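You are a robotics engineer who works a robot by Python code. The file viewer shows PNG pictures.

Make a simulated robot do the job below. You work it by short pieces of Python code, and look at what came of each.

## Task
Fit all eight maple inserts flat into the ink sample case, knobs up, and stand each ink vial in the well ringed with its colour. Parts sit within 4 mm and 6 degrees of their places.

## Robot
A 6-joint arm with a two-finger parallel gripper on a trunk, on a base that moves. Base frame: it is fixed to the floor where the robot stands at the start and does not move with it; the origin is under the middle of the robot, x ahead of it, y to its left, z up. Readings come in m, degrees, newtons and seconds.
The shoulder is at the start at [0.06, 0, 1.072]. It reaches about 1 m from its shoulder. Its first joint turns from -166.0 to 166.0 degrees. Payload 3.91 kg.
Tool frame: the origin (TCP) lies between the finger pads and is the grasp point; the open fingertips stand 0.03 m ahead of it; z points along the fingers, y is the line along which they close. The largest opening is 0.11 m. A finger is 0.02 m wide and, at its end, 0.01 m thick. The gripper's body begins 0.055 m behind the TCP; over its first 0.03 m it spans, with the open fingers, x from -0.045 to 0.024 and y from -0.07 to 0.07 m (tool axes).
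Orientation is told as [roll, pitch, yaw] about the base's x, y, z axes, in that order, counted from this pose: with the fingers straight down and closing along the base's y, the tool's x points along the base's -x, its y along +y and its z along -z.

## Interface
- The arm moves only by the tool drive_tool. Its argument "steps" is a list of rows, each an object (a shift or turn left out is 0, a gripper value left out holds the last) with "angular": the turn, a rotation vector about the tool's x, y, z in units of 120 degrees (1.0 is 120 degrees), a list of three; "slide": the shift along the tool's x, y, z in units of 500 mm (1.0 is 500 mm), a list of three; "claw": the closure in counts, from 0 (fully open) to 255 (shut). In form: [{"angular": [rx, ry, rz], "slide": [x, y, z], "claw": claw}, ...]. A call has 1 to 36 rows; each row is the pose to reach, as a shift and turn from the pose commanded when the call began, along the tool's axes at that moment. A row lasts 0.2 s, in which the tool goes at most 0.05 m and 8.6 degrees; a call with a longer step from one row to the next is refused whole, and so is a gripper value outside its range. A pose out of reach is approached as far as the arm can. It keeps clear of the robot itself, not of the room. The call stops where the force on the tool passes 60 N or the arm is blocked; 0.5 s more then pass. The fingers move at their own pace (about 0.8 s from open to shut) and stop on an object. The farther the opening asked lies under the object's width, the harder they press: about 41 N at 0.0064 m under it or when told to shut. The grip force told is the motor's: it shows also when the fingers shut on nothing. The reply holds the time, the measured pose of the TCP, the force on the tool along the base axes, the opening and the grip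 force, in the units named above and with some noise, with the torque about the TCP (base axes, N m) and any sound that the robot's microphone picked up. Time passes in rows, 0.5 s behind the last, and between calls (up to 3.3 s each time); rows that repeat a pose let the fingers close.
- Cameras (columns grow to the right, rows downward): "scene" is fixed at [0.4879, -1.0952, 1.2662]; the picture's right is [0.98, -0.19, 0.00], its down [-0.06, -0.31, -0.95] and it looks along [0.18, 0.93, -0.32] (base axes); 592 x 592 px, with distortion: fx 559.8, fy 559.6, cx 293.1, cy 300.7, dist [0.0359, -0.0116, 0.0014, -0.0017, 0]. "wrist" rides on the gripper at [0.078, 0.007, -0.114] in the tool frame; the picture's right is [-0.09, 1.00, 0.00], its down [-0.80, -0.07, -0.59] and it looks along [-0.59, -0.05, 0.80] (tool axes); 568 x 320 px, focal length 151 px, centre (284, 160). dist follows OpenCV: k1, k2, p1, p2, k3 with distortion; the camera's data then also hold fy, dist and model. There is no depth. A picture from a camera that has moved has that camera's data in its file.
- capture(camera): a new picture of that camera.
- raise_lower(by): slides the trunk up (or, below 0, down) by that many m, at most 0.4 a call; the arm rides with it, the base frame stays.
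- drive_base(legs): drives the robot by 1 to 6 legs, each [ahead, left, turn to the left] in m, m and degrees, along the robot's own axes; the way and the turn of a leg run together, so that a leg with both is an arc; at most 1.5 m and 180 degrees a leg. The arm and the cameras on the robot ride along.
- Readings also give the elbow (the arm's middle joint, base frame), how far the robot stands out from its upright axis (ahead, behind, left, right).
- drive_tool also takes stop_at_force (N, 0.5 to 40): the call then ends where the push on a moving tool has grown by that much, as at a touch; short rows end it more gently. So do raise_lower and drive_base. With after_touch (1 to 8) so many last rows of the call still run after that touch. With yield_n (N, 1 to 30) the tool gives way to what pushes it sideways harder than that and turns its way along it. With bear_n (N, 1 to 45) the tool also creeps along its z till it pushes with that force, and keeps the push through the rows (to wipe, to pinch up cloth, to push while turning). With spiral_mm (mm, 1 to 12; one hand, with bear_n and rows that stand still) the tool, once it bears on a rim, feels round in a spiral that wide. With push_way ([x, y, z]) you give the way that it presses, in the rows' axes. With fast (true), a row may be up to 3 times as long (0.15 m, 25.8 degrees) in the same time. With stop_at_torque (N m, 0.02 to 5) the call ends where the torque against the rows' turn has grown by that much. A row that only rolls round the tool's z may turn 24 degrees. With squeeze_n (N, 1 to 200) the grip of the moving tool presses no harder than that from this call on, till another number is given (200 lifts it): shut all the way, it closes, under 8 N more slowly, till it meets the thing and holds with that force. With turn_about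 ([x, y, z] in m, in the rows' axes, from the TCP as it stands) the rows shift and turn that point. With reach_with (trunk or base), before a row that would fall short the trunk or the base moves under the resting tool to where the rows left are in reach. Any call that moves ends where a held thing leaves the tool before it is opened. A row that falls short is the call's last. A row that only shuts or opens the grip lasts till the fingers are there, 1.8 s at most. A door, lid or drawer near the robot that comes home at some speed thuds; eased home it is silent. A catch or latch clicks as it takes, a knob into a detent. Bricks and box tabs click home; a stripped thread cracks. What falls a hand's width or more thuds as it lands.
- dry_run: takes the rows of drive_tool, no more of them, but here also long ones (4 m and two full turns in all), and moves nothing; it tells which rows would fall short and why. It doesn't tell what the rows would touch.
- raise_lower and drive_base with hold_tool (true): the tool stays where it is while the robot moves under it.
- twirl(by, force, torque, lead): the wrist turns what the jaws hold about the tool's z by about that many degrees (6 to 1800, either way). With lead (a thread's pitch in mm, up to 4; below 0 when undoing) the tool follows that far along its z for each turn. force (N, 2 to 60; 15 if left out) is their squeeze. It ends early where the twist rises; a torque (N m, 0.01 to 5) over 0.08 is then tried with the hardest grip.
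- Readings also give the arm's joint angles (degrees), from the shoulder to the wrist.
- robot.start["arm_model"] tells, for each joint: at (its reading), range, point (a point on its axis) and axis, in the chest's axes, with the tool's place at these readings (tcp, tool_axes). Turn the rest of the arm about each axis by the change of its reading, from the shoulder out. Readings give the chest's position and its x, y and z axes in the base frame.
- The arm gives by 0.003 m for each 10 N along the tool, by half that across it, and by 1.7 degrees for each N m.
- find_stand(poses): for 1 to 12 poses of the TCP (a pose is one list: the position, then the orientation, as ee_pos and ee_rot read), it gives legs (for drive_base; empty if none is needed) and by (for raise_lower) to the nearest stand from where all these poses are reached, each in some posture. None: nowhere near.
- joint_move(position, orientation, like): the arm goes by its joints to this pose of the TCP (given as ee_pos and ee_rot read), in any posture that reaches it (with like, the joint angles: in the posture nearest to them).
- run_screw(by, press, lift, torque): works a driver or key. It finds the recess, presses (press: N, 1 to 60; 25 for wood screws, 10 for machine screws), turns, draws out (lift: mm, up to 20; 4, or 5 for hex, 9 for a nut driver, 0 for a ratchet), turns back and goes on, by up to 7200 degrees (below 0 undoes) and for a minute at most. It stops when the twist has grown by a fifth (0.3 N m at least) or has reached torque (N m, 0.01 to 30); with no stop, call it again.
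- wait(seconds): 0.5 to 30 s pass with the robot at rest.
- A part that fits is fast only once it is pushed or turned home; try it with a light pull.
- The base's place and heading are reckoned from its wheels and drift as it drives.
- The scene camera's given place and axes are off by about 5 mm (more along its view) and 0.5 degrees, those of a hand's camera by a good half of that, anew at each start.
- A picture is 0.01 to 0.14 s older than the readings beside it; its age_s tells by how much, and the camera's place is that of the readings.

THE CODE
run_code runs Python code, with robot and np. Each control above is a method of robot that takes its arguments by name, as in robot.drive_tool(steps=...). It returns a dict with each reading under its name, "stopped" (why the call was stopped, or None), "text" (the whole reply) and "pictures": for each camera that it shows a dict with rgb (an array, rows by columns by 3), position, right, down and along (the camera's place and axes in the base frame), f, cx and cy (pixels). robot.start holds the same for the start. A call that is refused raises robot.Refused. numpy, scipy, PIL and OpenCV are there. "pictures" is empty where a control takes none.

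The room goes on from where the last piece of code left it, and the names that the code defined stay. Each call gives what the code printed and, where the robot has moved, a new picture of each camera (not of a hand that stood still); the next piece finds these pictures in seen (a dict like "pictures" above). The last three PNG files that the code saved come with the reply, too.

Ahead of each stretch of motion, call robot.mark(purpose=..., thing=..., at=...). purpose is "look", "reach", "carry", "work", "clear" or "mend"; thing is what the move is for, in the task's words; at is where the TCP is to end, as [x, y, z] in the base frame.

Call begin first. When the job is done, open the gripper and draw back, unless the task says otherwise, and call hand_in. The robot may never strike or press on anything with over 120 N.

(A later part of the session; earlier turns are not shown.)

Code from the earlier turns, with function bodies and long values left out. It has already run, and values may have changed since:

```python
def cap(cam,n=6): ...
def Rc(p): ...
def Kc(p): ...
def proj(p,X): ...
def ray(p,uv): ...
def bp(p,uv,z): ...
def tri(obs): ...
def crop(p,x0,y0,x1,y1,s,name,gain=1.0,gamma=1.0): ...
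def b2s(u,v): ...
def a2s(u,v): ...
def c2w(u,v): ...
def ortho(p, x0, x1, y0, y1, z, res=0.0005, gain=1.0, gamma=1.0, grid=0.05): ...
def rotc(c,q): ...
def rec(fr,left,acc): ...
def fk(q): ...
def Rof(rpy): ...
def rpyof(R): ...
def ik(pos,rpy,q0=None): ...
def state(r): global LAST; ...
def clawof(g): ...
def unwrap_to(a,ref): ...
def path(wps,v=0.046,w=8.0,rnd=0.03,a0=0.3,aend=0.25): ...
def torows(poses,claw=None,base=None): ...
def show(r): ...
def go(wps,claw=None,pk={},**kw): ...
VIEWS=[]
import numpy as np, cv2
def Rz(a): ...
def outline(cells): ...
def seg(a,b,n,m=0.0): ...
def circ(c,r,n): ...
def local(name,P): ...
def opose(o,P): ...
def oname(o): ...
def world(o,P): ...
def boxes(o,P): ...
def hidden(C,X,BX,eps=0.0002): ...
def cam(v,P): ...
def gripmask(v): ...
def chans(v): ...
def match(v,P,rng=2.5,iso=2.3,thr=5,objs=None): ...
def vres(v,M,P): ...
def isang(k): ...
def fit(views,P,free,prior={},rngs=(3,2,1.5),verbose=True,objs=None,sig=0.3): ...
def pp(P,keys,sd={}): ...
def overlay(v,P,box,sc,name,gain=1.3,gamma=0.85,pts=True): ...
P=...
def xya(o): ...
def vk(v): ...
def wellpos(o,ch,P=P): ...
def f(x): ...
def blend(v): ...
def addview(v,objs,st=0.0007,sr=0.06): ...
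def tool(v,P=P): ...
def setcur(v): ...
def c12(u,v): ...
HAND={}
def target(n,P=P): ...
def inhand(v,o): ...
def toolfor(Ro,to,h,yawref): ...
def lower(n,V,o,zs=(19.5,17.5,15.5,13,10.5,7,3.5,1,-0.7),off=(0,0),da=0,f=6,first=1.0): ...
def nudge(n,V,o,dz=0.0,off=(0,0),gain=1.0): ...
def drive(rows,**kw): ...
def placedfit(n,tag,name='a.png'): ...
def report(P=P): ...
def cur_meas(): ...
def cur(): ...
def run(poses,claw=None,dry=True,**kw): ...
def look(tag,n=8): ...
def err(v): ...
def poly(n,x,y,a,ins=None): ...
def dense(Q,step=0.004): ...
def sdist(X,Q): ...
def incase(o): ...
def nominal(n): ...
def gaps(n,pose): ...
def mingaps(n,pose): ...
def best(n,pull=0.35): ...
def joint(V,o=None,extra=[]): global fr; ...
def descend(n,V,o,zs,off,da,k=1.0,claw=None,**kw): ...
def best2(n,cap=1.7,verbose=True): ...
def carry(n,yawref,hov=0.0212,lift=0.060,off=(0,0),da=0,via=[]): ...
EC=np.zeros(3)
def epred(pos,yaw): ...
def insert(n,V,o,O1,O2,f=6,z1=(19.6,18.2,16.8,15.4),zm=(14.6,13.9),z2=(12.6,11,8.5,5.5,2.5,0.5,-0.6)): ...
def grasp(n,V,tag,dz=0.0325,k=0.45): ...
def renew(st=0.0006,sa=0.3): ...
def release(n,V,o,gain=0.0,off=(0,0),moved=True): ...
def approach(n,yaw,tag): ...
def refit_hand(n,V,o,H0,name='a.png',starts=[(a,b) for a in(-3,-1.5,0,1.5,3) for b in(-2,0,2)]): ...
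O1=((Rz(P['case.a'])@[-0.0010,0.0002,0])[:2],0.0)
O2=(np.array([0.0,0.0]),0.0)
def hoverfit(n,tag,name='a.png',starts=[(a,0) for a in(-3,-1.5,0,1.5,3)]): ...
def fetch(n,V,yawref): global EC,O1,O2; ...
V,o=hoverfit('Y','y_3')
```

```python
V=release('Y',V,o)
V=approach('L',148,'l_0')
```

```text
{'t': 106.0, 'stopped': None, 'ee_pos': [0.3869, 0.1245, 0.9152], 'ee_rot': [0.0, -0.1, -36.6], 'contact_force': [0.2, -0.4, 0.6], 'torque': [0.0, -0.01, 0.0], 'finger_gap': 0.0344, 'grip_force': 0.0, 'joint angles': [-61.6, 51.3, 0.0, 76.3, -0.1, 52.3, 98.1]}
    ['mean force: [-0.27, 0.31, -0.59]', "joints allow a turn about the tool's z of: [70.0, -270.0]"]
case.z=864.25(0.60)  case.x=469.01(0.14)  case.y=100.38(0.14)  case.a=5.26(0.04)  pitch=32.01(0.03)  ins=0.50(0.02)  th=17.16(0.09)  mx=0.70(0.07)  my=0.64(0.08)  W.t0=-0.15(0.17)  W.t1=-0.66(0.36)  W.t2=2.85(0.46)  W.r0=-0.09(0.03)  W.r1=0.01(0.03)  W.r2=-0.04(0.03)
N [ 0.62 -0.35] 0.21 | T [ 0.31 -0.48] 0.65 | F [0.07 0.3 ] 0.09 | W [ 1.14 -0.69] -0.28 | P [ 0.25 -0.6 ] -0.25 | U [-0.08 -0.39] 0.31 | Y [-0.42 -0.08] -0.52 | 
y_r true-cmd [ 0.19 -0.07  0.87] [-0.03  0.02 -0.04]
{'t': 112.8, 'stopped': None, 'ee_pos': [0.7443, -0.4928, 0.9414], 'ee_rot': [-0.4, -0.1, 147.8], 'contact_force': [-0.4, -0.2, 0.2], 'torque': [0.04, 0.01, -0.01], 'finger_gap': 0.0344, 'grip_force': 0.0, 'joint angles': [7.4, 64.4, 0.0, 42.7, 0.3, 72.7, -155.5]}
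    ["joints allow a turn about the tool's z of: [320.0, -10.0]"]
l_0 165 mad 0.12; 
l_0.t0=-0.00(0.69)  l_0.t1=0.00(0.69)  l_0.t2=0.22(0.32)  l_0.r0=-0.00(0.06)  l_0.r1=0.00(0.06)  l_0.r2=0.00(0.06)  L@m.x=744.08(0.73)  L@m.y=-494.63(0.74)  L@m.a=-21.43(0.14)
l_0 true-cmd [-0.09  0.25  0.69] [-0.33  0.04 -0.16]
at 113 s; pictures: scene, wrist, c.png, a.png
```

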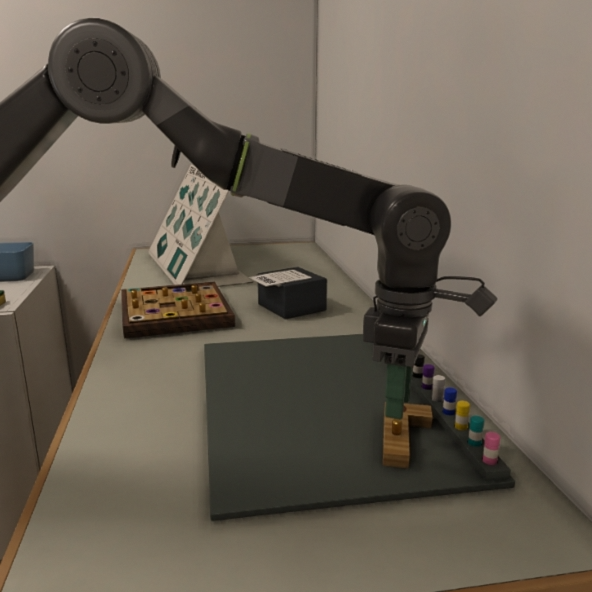

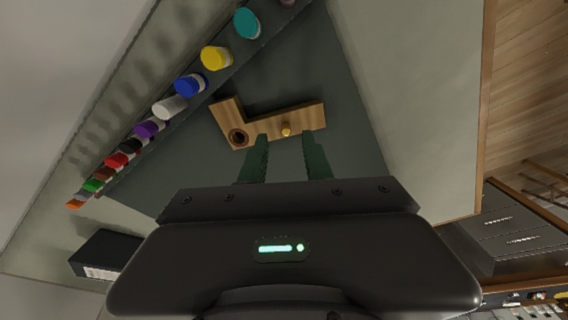

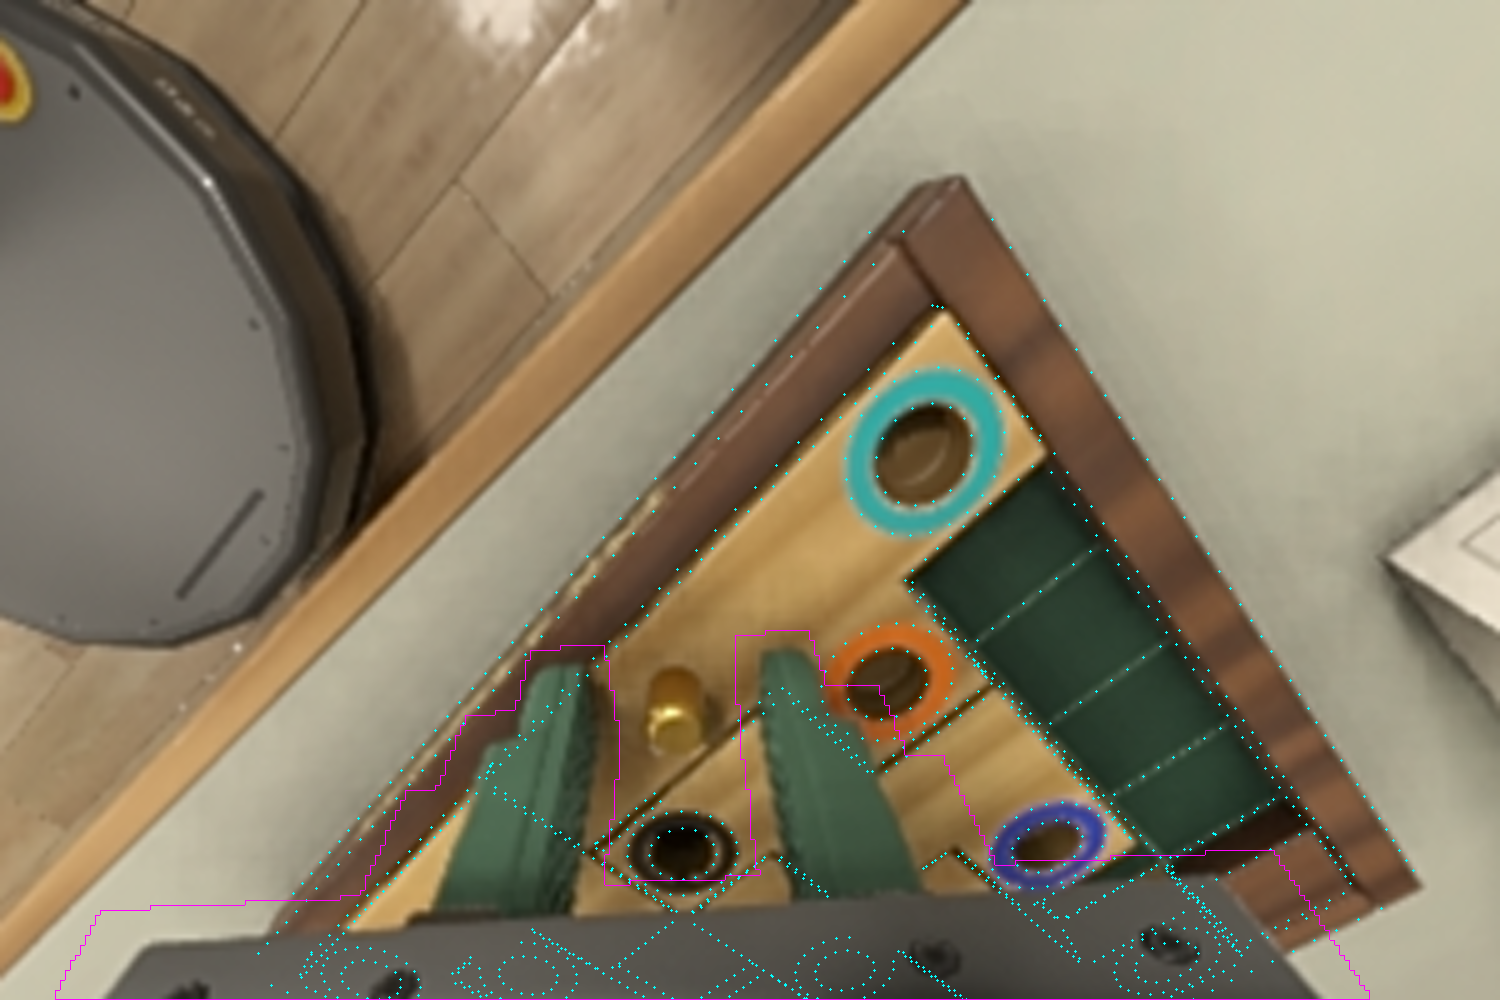

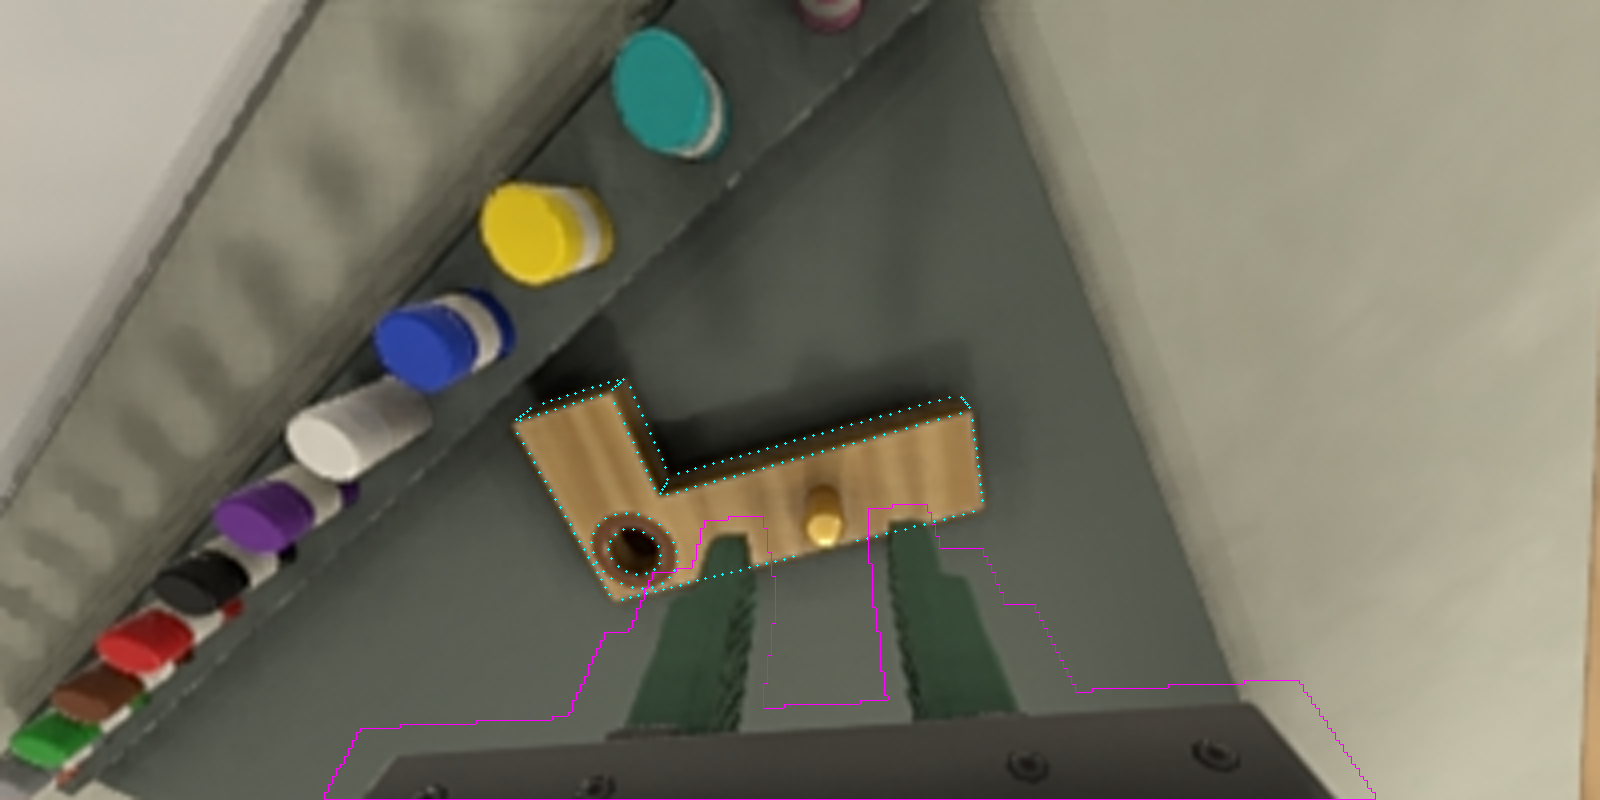

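```python
V,o=fetch('L',V,85)
crop(V,160,50,340,170,8,'b.png',1.3,0.85)
```

```text
case.z=864.22(0.60)  case.x=469.01(0.14)  case.y=100.38(0.14)  case.a=5.25(0.04)  pitch=32.02(0.03)  ins=0.50(0.02)  th=17.16(0.09)  mx=0.70(0.07)  my=0.64(0.08)  W.t0=-0.18(0.17)  W.t1=-0.66(0.36)  W.t2=2.85(0.46)  W.r0=-0.09(0.03)  W.r1=0.01(0.03)  W.r2=-0.04(0.03)
N [ 0.61 -0.34] 0.22 | T [ 0.3  -0.48] 0.65 | F [0.07 0.31] 0.09 | W [ 1.15 -0.7 ] -0.28 | P [ 0.24 -0.59] -0.25 | U [-0.07 -0.38] 0.31 | Y [-0.42 -0.1 ] -0.52 | 
L offset [ 0.55 -0.04  0.06] {'wall': 1.0, 'corner': 0.44, 'T': 0.19, 'W': 0.2, 'Y': 1.16}
L offset [-0.2  -0.21 -0.  ] {'wall': 1.26, 'corner': 1.21, 'T': 0.97, 'W': -0.57, 'Y': 0.5}
l_0 true-cmd [-0.22  0.6   0.71] [-0.32  0.04 -0.18]
{'t': 114.6, 'stopped': None, 'ee_pos': [0.7446, -0.4941, 0.9104], 'ee_rot': [-0.4, -0.2, 147.8], 'contact_force': [-0.8, -0.2, 0.2], 'torque': [-0.01, -0.03, -0.04], 'finger_gap': 0.0114, 'grip_force': 41.4, 'joint angles': [7.5, 66.8, 0.0, 43.2, 0.3, 69.9, -155.6]}
    ["joints allow a turn about the tool's z of: [320.0, -10.0]"]
l_1 160 mad 0.11; 
l_1.t0=0.04(0.58)  l_1.t1=-0.13(0.58)  l_1.t2=-0.09(0.30)  l_1.r0=-0.01(0.06)  l_1.r1=-0.00(0.06)  l_1.r2=0.00(0.06)  L@g.x=743.82(0.59)  L@g.y=-493.93(0.59)  L@g.a=-21.50(0.13)  L@g.z=877.12(0.19)
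l_1 true-cmd [0.18 0.03 0.69] [-0.25 -0.14 -0.16]
in hand [-0.5  -0.1  32.86]
EC [-0.39194296  0.13493709  0.        ]
24 [0.44493286 0.19388746 0.91424263] [ 0.          0.         84.65815778]
{'t': 120.3, 'stopped': None, 'ee_pos': [0.4444, 0.1938, 0.936], 'ee_rot': [-0.3, 0.0, 84.9], 'contact_force': [0.4, 0.3, -0.9], 'torque': [0.0, 0.0, 0.04], 'finger_gap': 0.0114, 'grip_force': 41.2, 'joint angles': [-60.0, 58.8, 0.0, 55.8, -0.1, 65.2, -24.9]}
    ["joints allow a turn about the tool's z of: [190.0, -140.0]"]
l_2 360 mad 0.22; 
l_2.t0=0.51(0.18)  l_2.t1=-0.67(0.18)  l_2.t2=-0.12(0.11)  l_2.r0=-0.04(0.05)  l_2.r1=0.01(0.05)  l_2.r2=0.04(0.04)
-67.9 yaw,pitch,dx,dy,dz,roll [ 0.02 -0.3   0.21  0.01  0.03  0.1 ] [0.17 0.63 0.16 0.13 0.25 0.24]
-67.9 yaw,pitch,dx,dy,dz,roll [ 0.02 -0.28  0.21  0.01  0.03  0.1 ] [0.17 0.62 0.17 0.13 0.25 0.24]
-67.8 yaw,pitch,dx,dy,dz,roll [ 0.02 -0.31  0.21  0.01  0.03  0.1 ] [0.17 0.63 0.16 0.13 0.25 0.24]
-67.7 yaw,pitch,dx,dy,dz,roll [ 0.02 -0.32  0.21  0.01  0.03  0.1 ] [0.17 0.63 0.16 0.13 0.25 0.24]
off target mm [ 0.26 -0.91 21.63] deg 0.19 tilt 0.15 0.03
case.z=864.20(0.59)  case.x=469.02(0.13)  case.y=100.39(0.13)  case.a=5.25(0.04)  pitch=32.02(0.03)  ins=0.50(0.02)  th=17.20(0.09)  mx=0.71(0.07)  my=0.65(0.07)  W.t0=-0.21(0.16)  W.t1=-0.67(0.36)  W.t2=2.84(0.46)  W.r0=-0.09(0.02)  W.r1=0.01(0.03)  W.r2=-0.04(0.03)
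N [ 0.42 -0.46] 0.02 | T [ 0.35 -0.55] 0.67 | F [0.05 0.3 ] 0.09 | W [ 0.71 -0.34] -0.39 | P [ 0.22 -0.59] -0.25 | U [-0.07 -0.39] 0.31 | Y [-0.41 -0.06] -0.35 | 
-66.7 yaw,pitch,dx,dy,dz,roll [ 0.02 -0.33  0.24  0.    0.03  0.11] [0.17 0.64 0.16 0.13 0.25 0.24]
-66.7 yaw,pitch,dx,dy,dz,roll [ 0.02 -0.34  0.24  0.    0.03  0.11] [0.17 0.64 0.16 0.13 0.25 0.24]
-66.6 yaw,pitch,dx,dy,dz,roll [ 0.02 -0.34  0.24  0.    0.03  0.11] [0.17 0.64 0.16 0.13 0.25 0.24]
-66.6 yaw,pitch,dx,dy,dz,roll [ 0.02 -0.34  0.24  0.    0.03  0.11] [0.17 0.64 0.16 0.13 0.25 0.24]
off target mm [ 0.23 -0.89 21.64] deg 0.17 tilt 0.17 0.0
l_2 true-cmd [-0.62 -0.47  0.48] [-0.12  0.01  0.13]
{'wall': 1.73, 'corner': 0.82, 'T': 0.62, 'W': 0.21, 'Y': 0.12}
L offset [ 0.41 -0.02  0.04] {'wall': 1.01, 'corner': 0.6, 'T': 0.4, 'W': 0.41, 'Y': 1.12}
L offset [-0.2  -0.21 -0.  ] {'wall': 1.26, 'corner': 1.22, 'T': 1.02, 'W': -0.21, 'Y': 0.73}
at 120 s; pictures: scene, wrist, a.png, c.png, b.png
```

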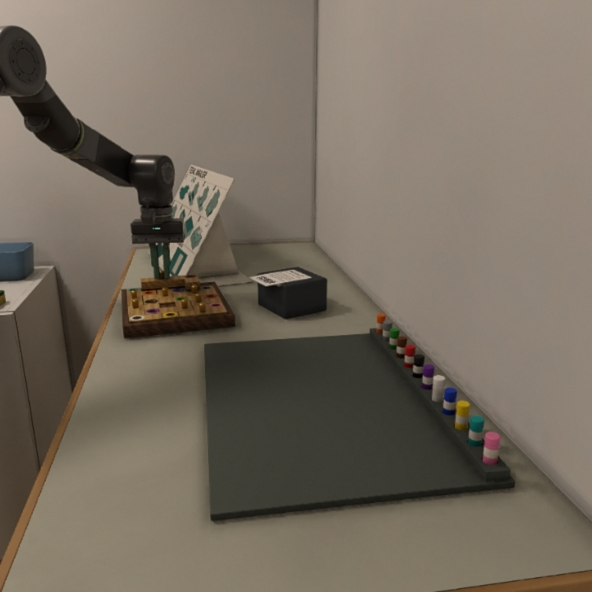

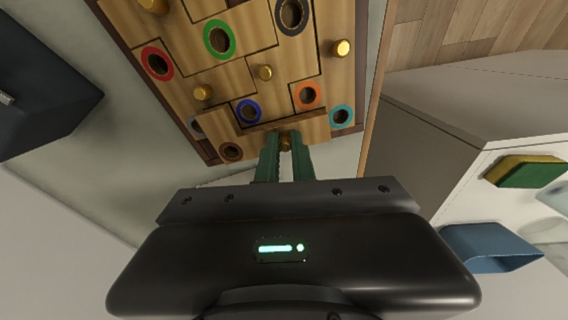

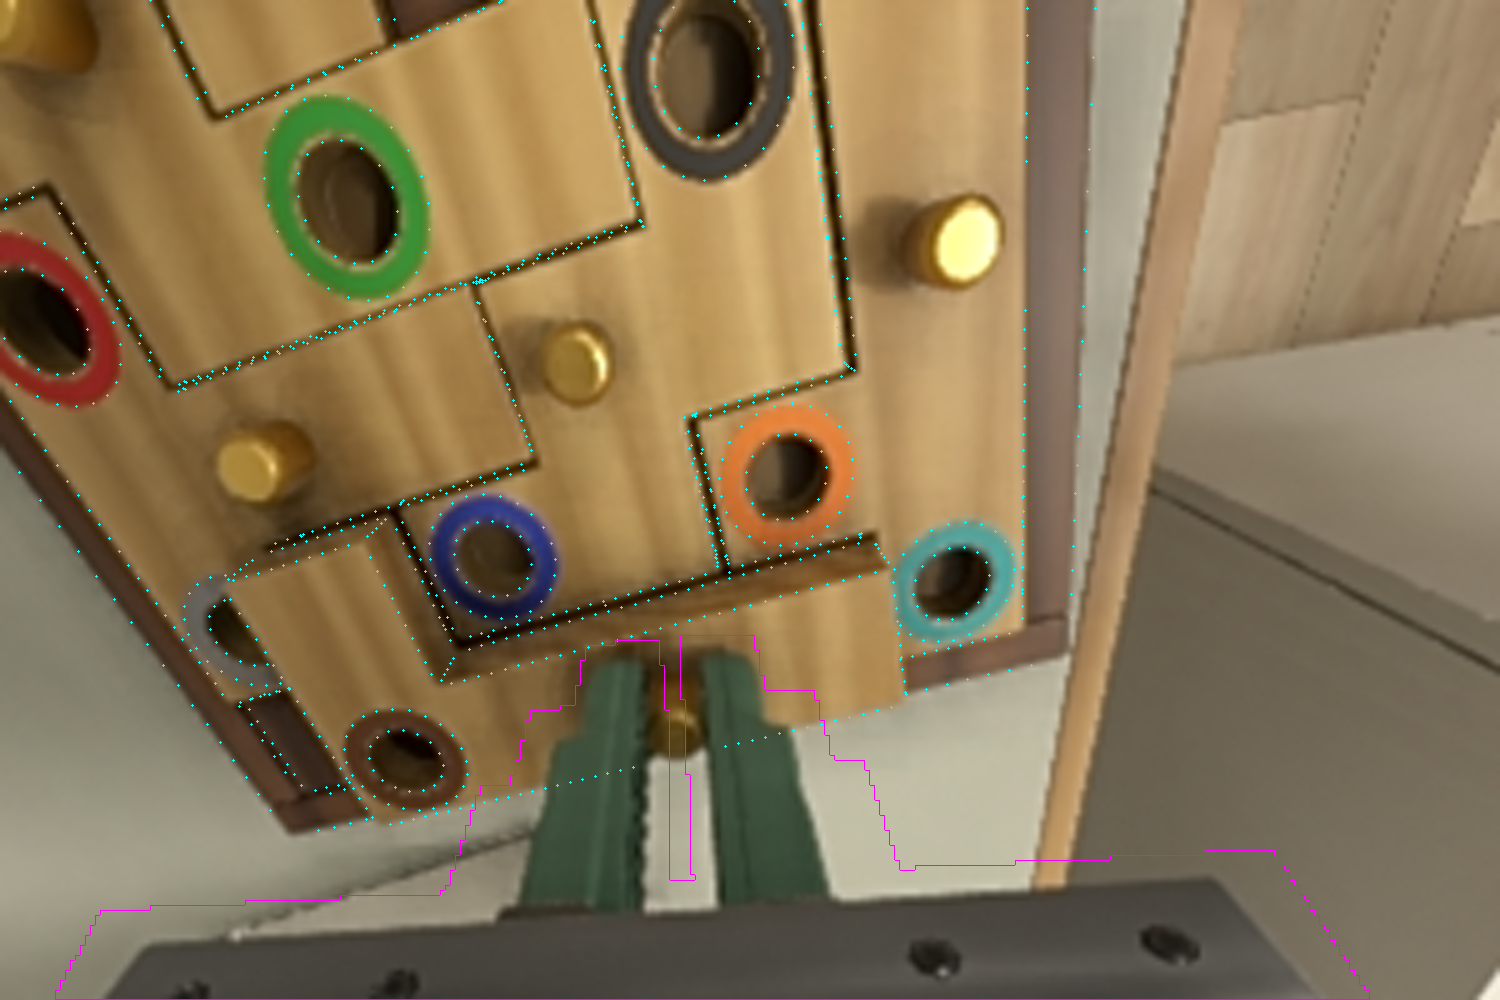

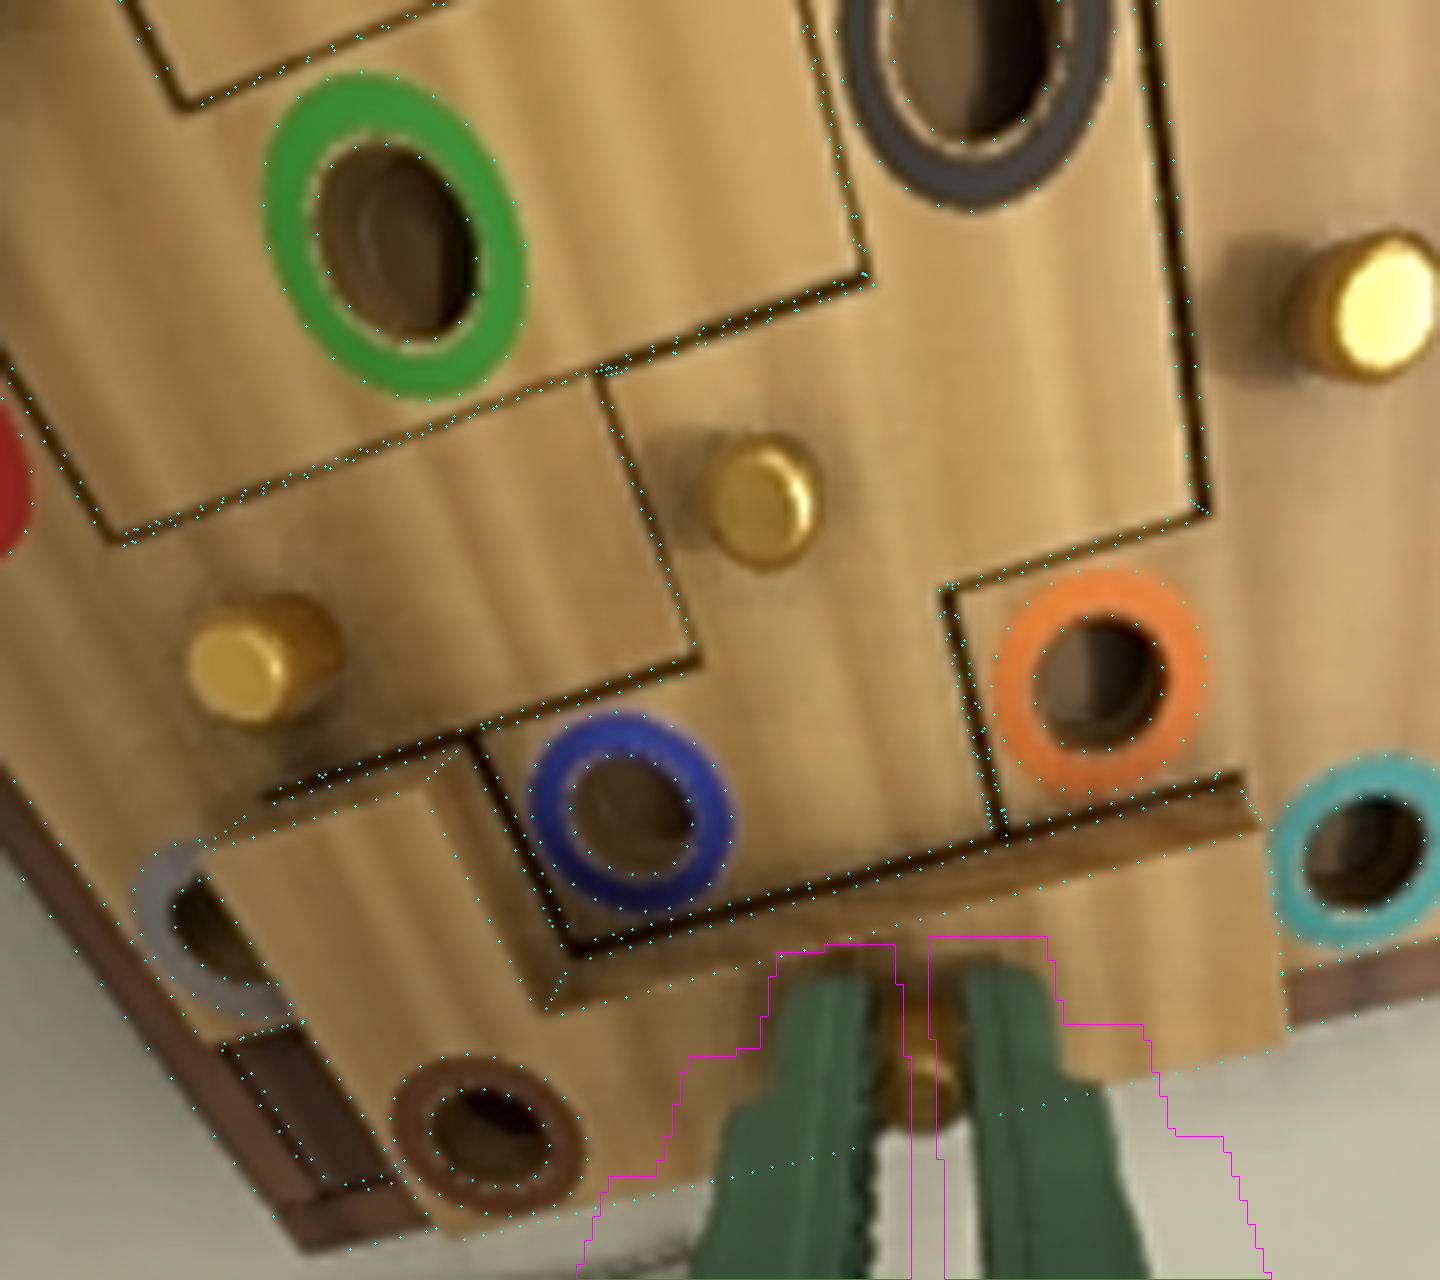

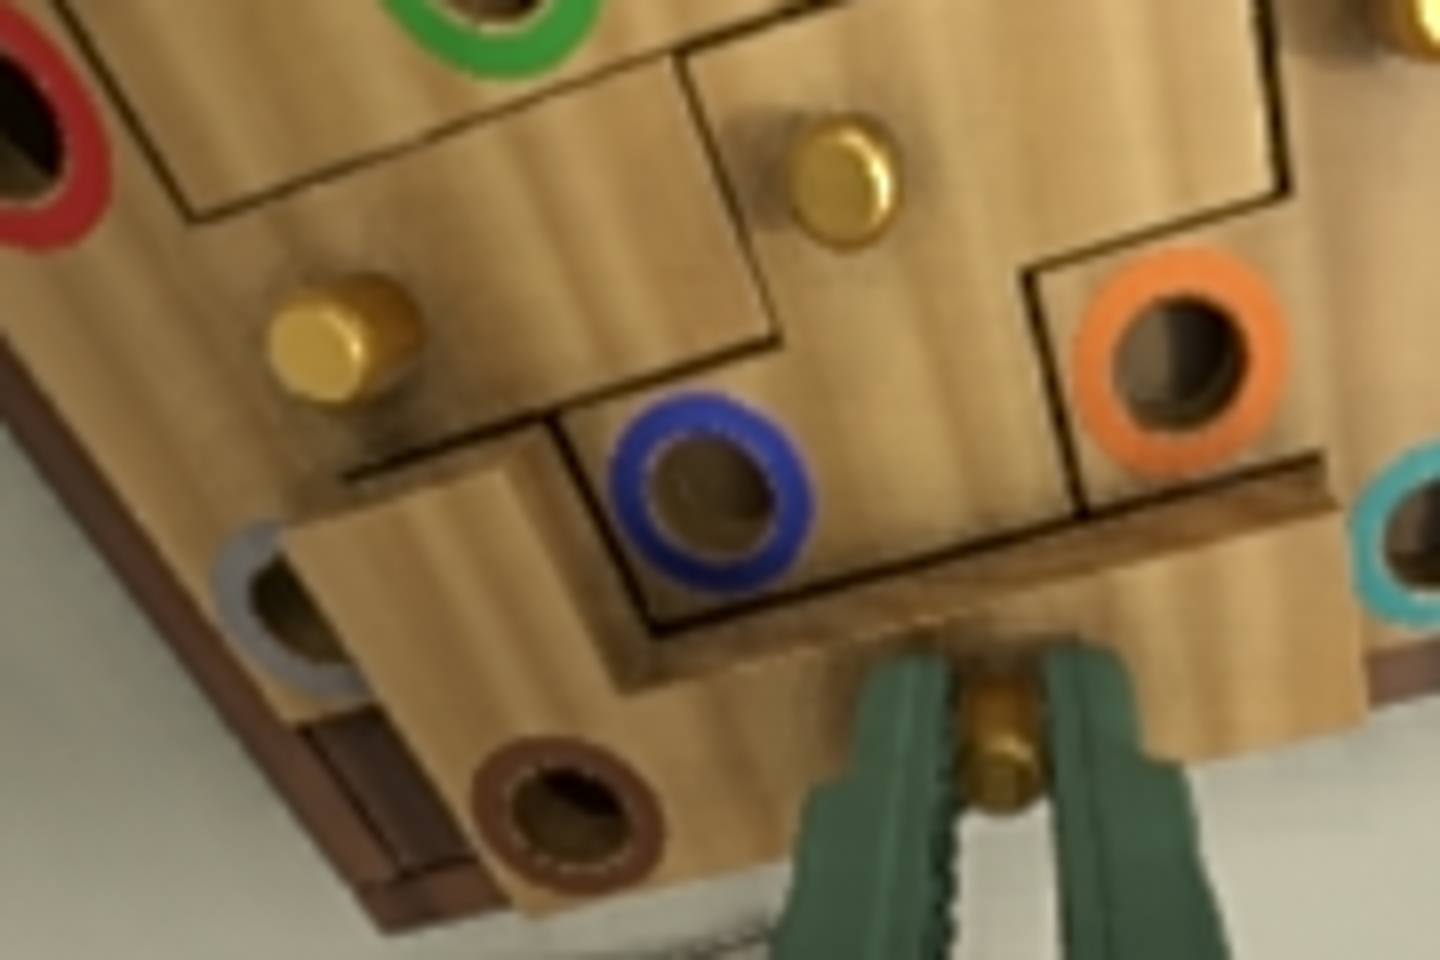

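```python
Rk=Rz(P['case.a'])
O1=((Rk@[0.00042,0.0003,0])[:2],0.03); O2=((Rk@[0.0,-0.0002,0])[:2],0.0)
r=insert('L',V,o,O1,O2,f=4,z1=(20.2,19,17.8,16.7,15.6),zm=(14.7,13.9),z2=(12.8,11,8,4.5,1.5,-0.8))
V,o=hoverfit('L','l_3'); err(V); print(mingaps('L',incase(o)))
```

```text
l_2 true-cmd [-0.62 -0.47  0.48] [-0.12  0.01  0.13]
steady miss [-0.49 -0.11] 0.12
step [  0.03   0.87 -21.64] [ -0.35   0.33 -21.64] [ 0.    0.   -0.17]
{'t': 123.1, 'stopped': None, 'ee_pos': [0.4436, 0.1945, 0.9145], 'ee_rot': [-0.3, 0.0, 84.9], 'contact_force': [-0.1, -1.0, 1.9], 'torque': [-0.04, 0.07, 0.02], 'finger_gap': 0.0114, 'grip_force': 40.6, 'joint angles': [-60.1, 60.5, 0.0, 56.2, -0.2, 63.1, -24.7]}
    ["joints allow a turn about the tool's z of: [190.0, -140.0]"]
l_3 401 mad 0.27; 
l_3.t0=0.77(0.15)  l_3.t1=0.09(0.15)  l_3.t2=-0.18(0.09)  l_3.r0=0.01(0.05)  l_3.r1=0.02(0.04)  l_3.r2=-0.07(0.03)
-40.7 yaw,pitch,dx,dy,dz,roll [ 0.14  0.28 -0.08 -0.05 -0.08  0.17] [0.23 0.83 0.25 0.14 0.27 0.27]
-38.8 yaw,pitch,dx,dy,dz,roll [ 0.15  0.15 -0.07 -0.04 -0.05  0.15] [0.23 0.86 0.25 0.14 0.27 0.27]
-38.8 yaw,pitch,dx,dy,dz,roll [ 0.15  0.15 -0.07 -0.04 -0.05  0.15] [0.23 0.86 0.25 0.14 0.27 0.27]
-38.7 yaw,pitch,dx,dy,dz,roll [ 0.15  0.16 -0.07 -0.04 -0.05  0.15] [0.23 0.86 0.25 0.14 0.27 0.27]
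off target mm [-0.41  0.31 -0.04] deg 0.06 tilt -0.16 -0.16
l_3 true-cmd [-1.01  0.38  1.17] [-0.15  0.04  0.32]
{'wall': 0.62, 'corner': 1.38, 'T': 1.18, 'W': -0.37, 'Y': 0.56}
at 123 s; pictures: scene, wrist, a.png
```

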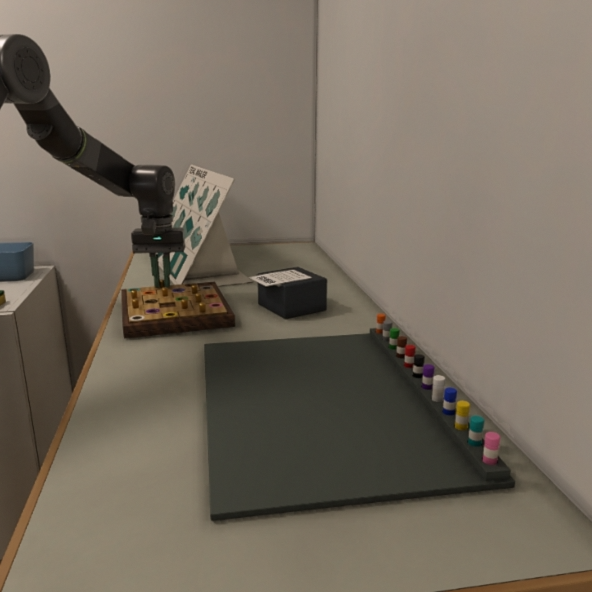

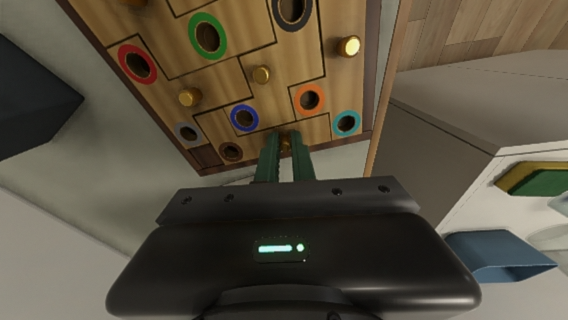

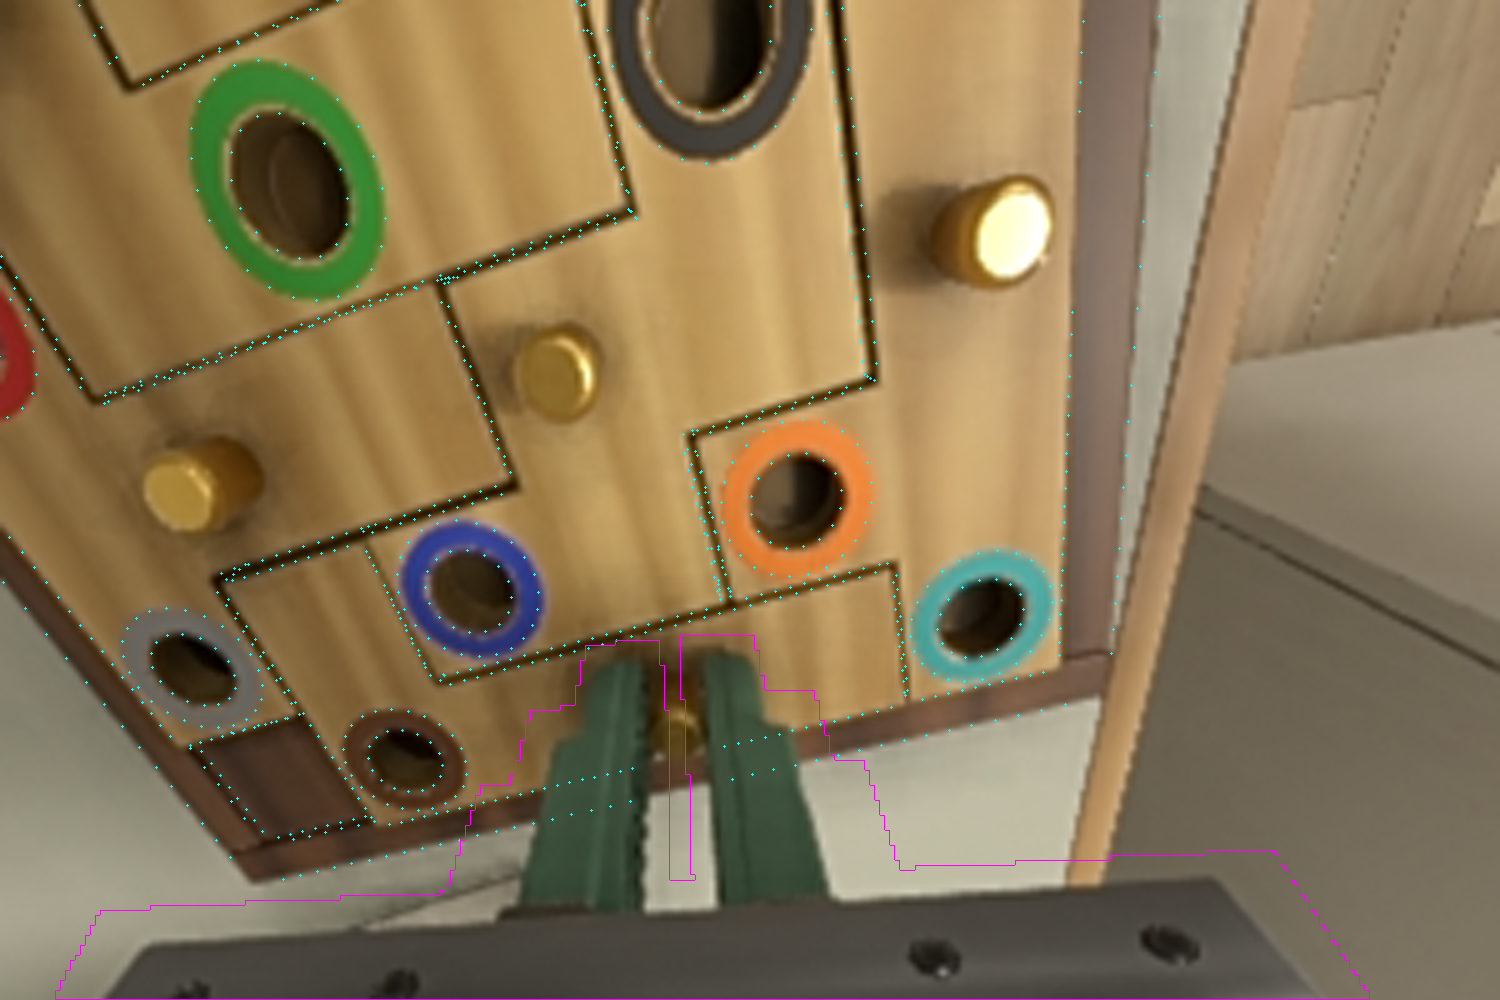

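```python
V=release('L',V,o)
VT={v['tag']:v for v in VIEWS}
S3=cap('scene',12); S3['tag']='s3'
crop(S3,425,370,520,490,10,'a.png',1.4,0.85)
crop(VT['f0'],0,0,130,215,6,'b.png',1.3,0.85)
```

```text
{'t': 124.2, 'stopped': None, 'ee_pos': [0.4435, 0.1948, 0.9138], 'ee_rot': [-0.2, 0.1, 84.9], 'contact_force': [1.1, -0.8, 1.2], 'torque': [0.0, 0.02, 0.02], 'finger_gap': 0.0343, 'grip_force': 0.1, 'joint angles': [-60.1, 60.7, 0.0, 56.1, -0.1, 63.1, -24.7]}
    ['mean force: [0.1, -0.06, 0.71]', "joints allow a turn about the tool's z of: [190.0, -140.0]"]
case.z=864.22(0.59)  case.x=469.07(0.12)  case.y=100.36(0.12)  case.a=5.24(0.04)  pitch=32.02(0.03)  ins=0.51(0.02)  th=17.19(0.08)  mx=0.71(0.07)  my=0.65(0.07)  W.t0=-0.21(0.16)  W.t1=-0.64(0.36)  W.t2=2.87(0.46)  W.r0=-0.09(0.02)  W.r1=0.00(0.03)  W.r2=-0.03(0.03)
N [ 0.37 -0.28] 0.19 | T [ 0.3 -0.5] 0.80 | F [0.02 0.33] 0.10 | W [-0.03 -0.14] 0.07 | P [ 0.19 -0.55] -0.24 | U [-0.12 -0.38] 0.32 | Y [-0.63 -0.04] -0.34 | L [-0.53  0.5 ] 0.11 | 
l_r true-cmd [-1.52  0.62  0.02] [-0.21  0.1   0.34]
at 124 s; pictures: scene, wrist, c.png, a.png, b.png
```

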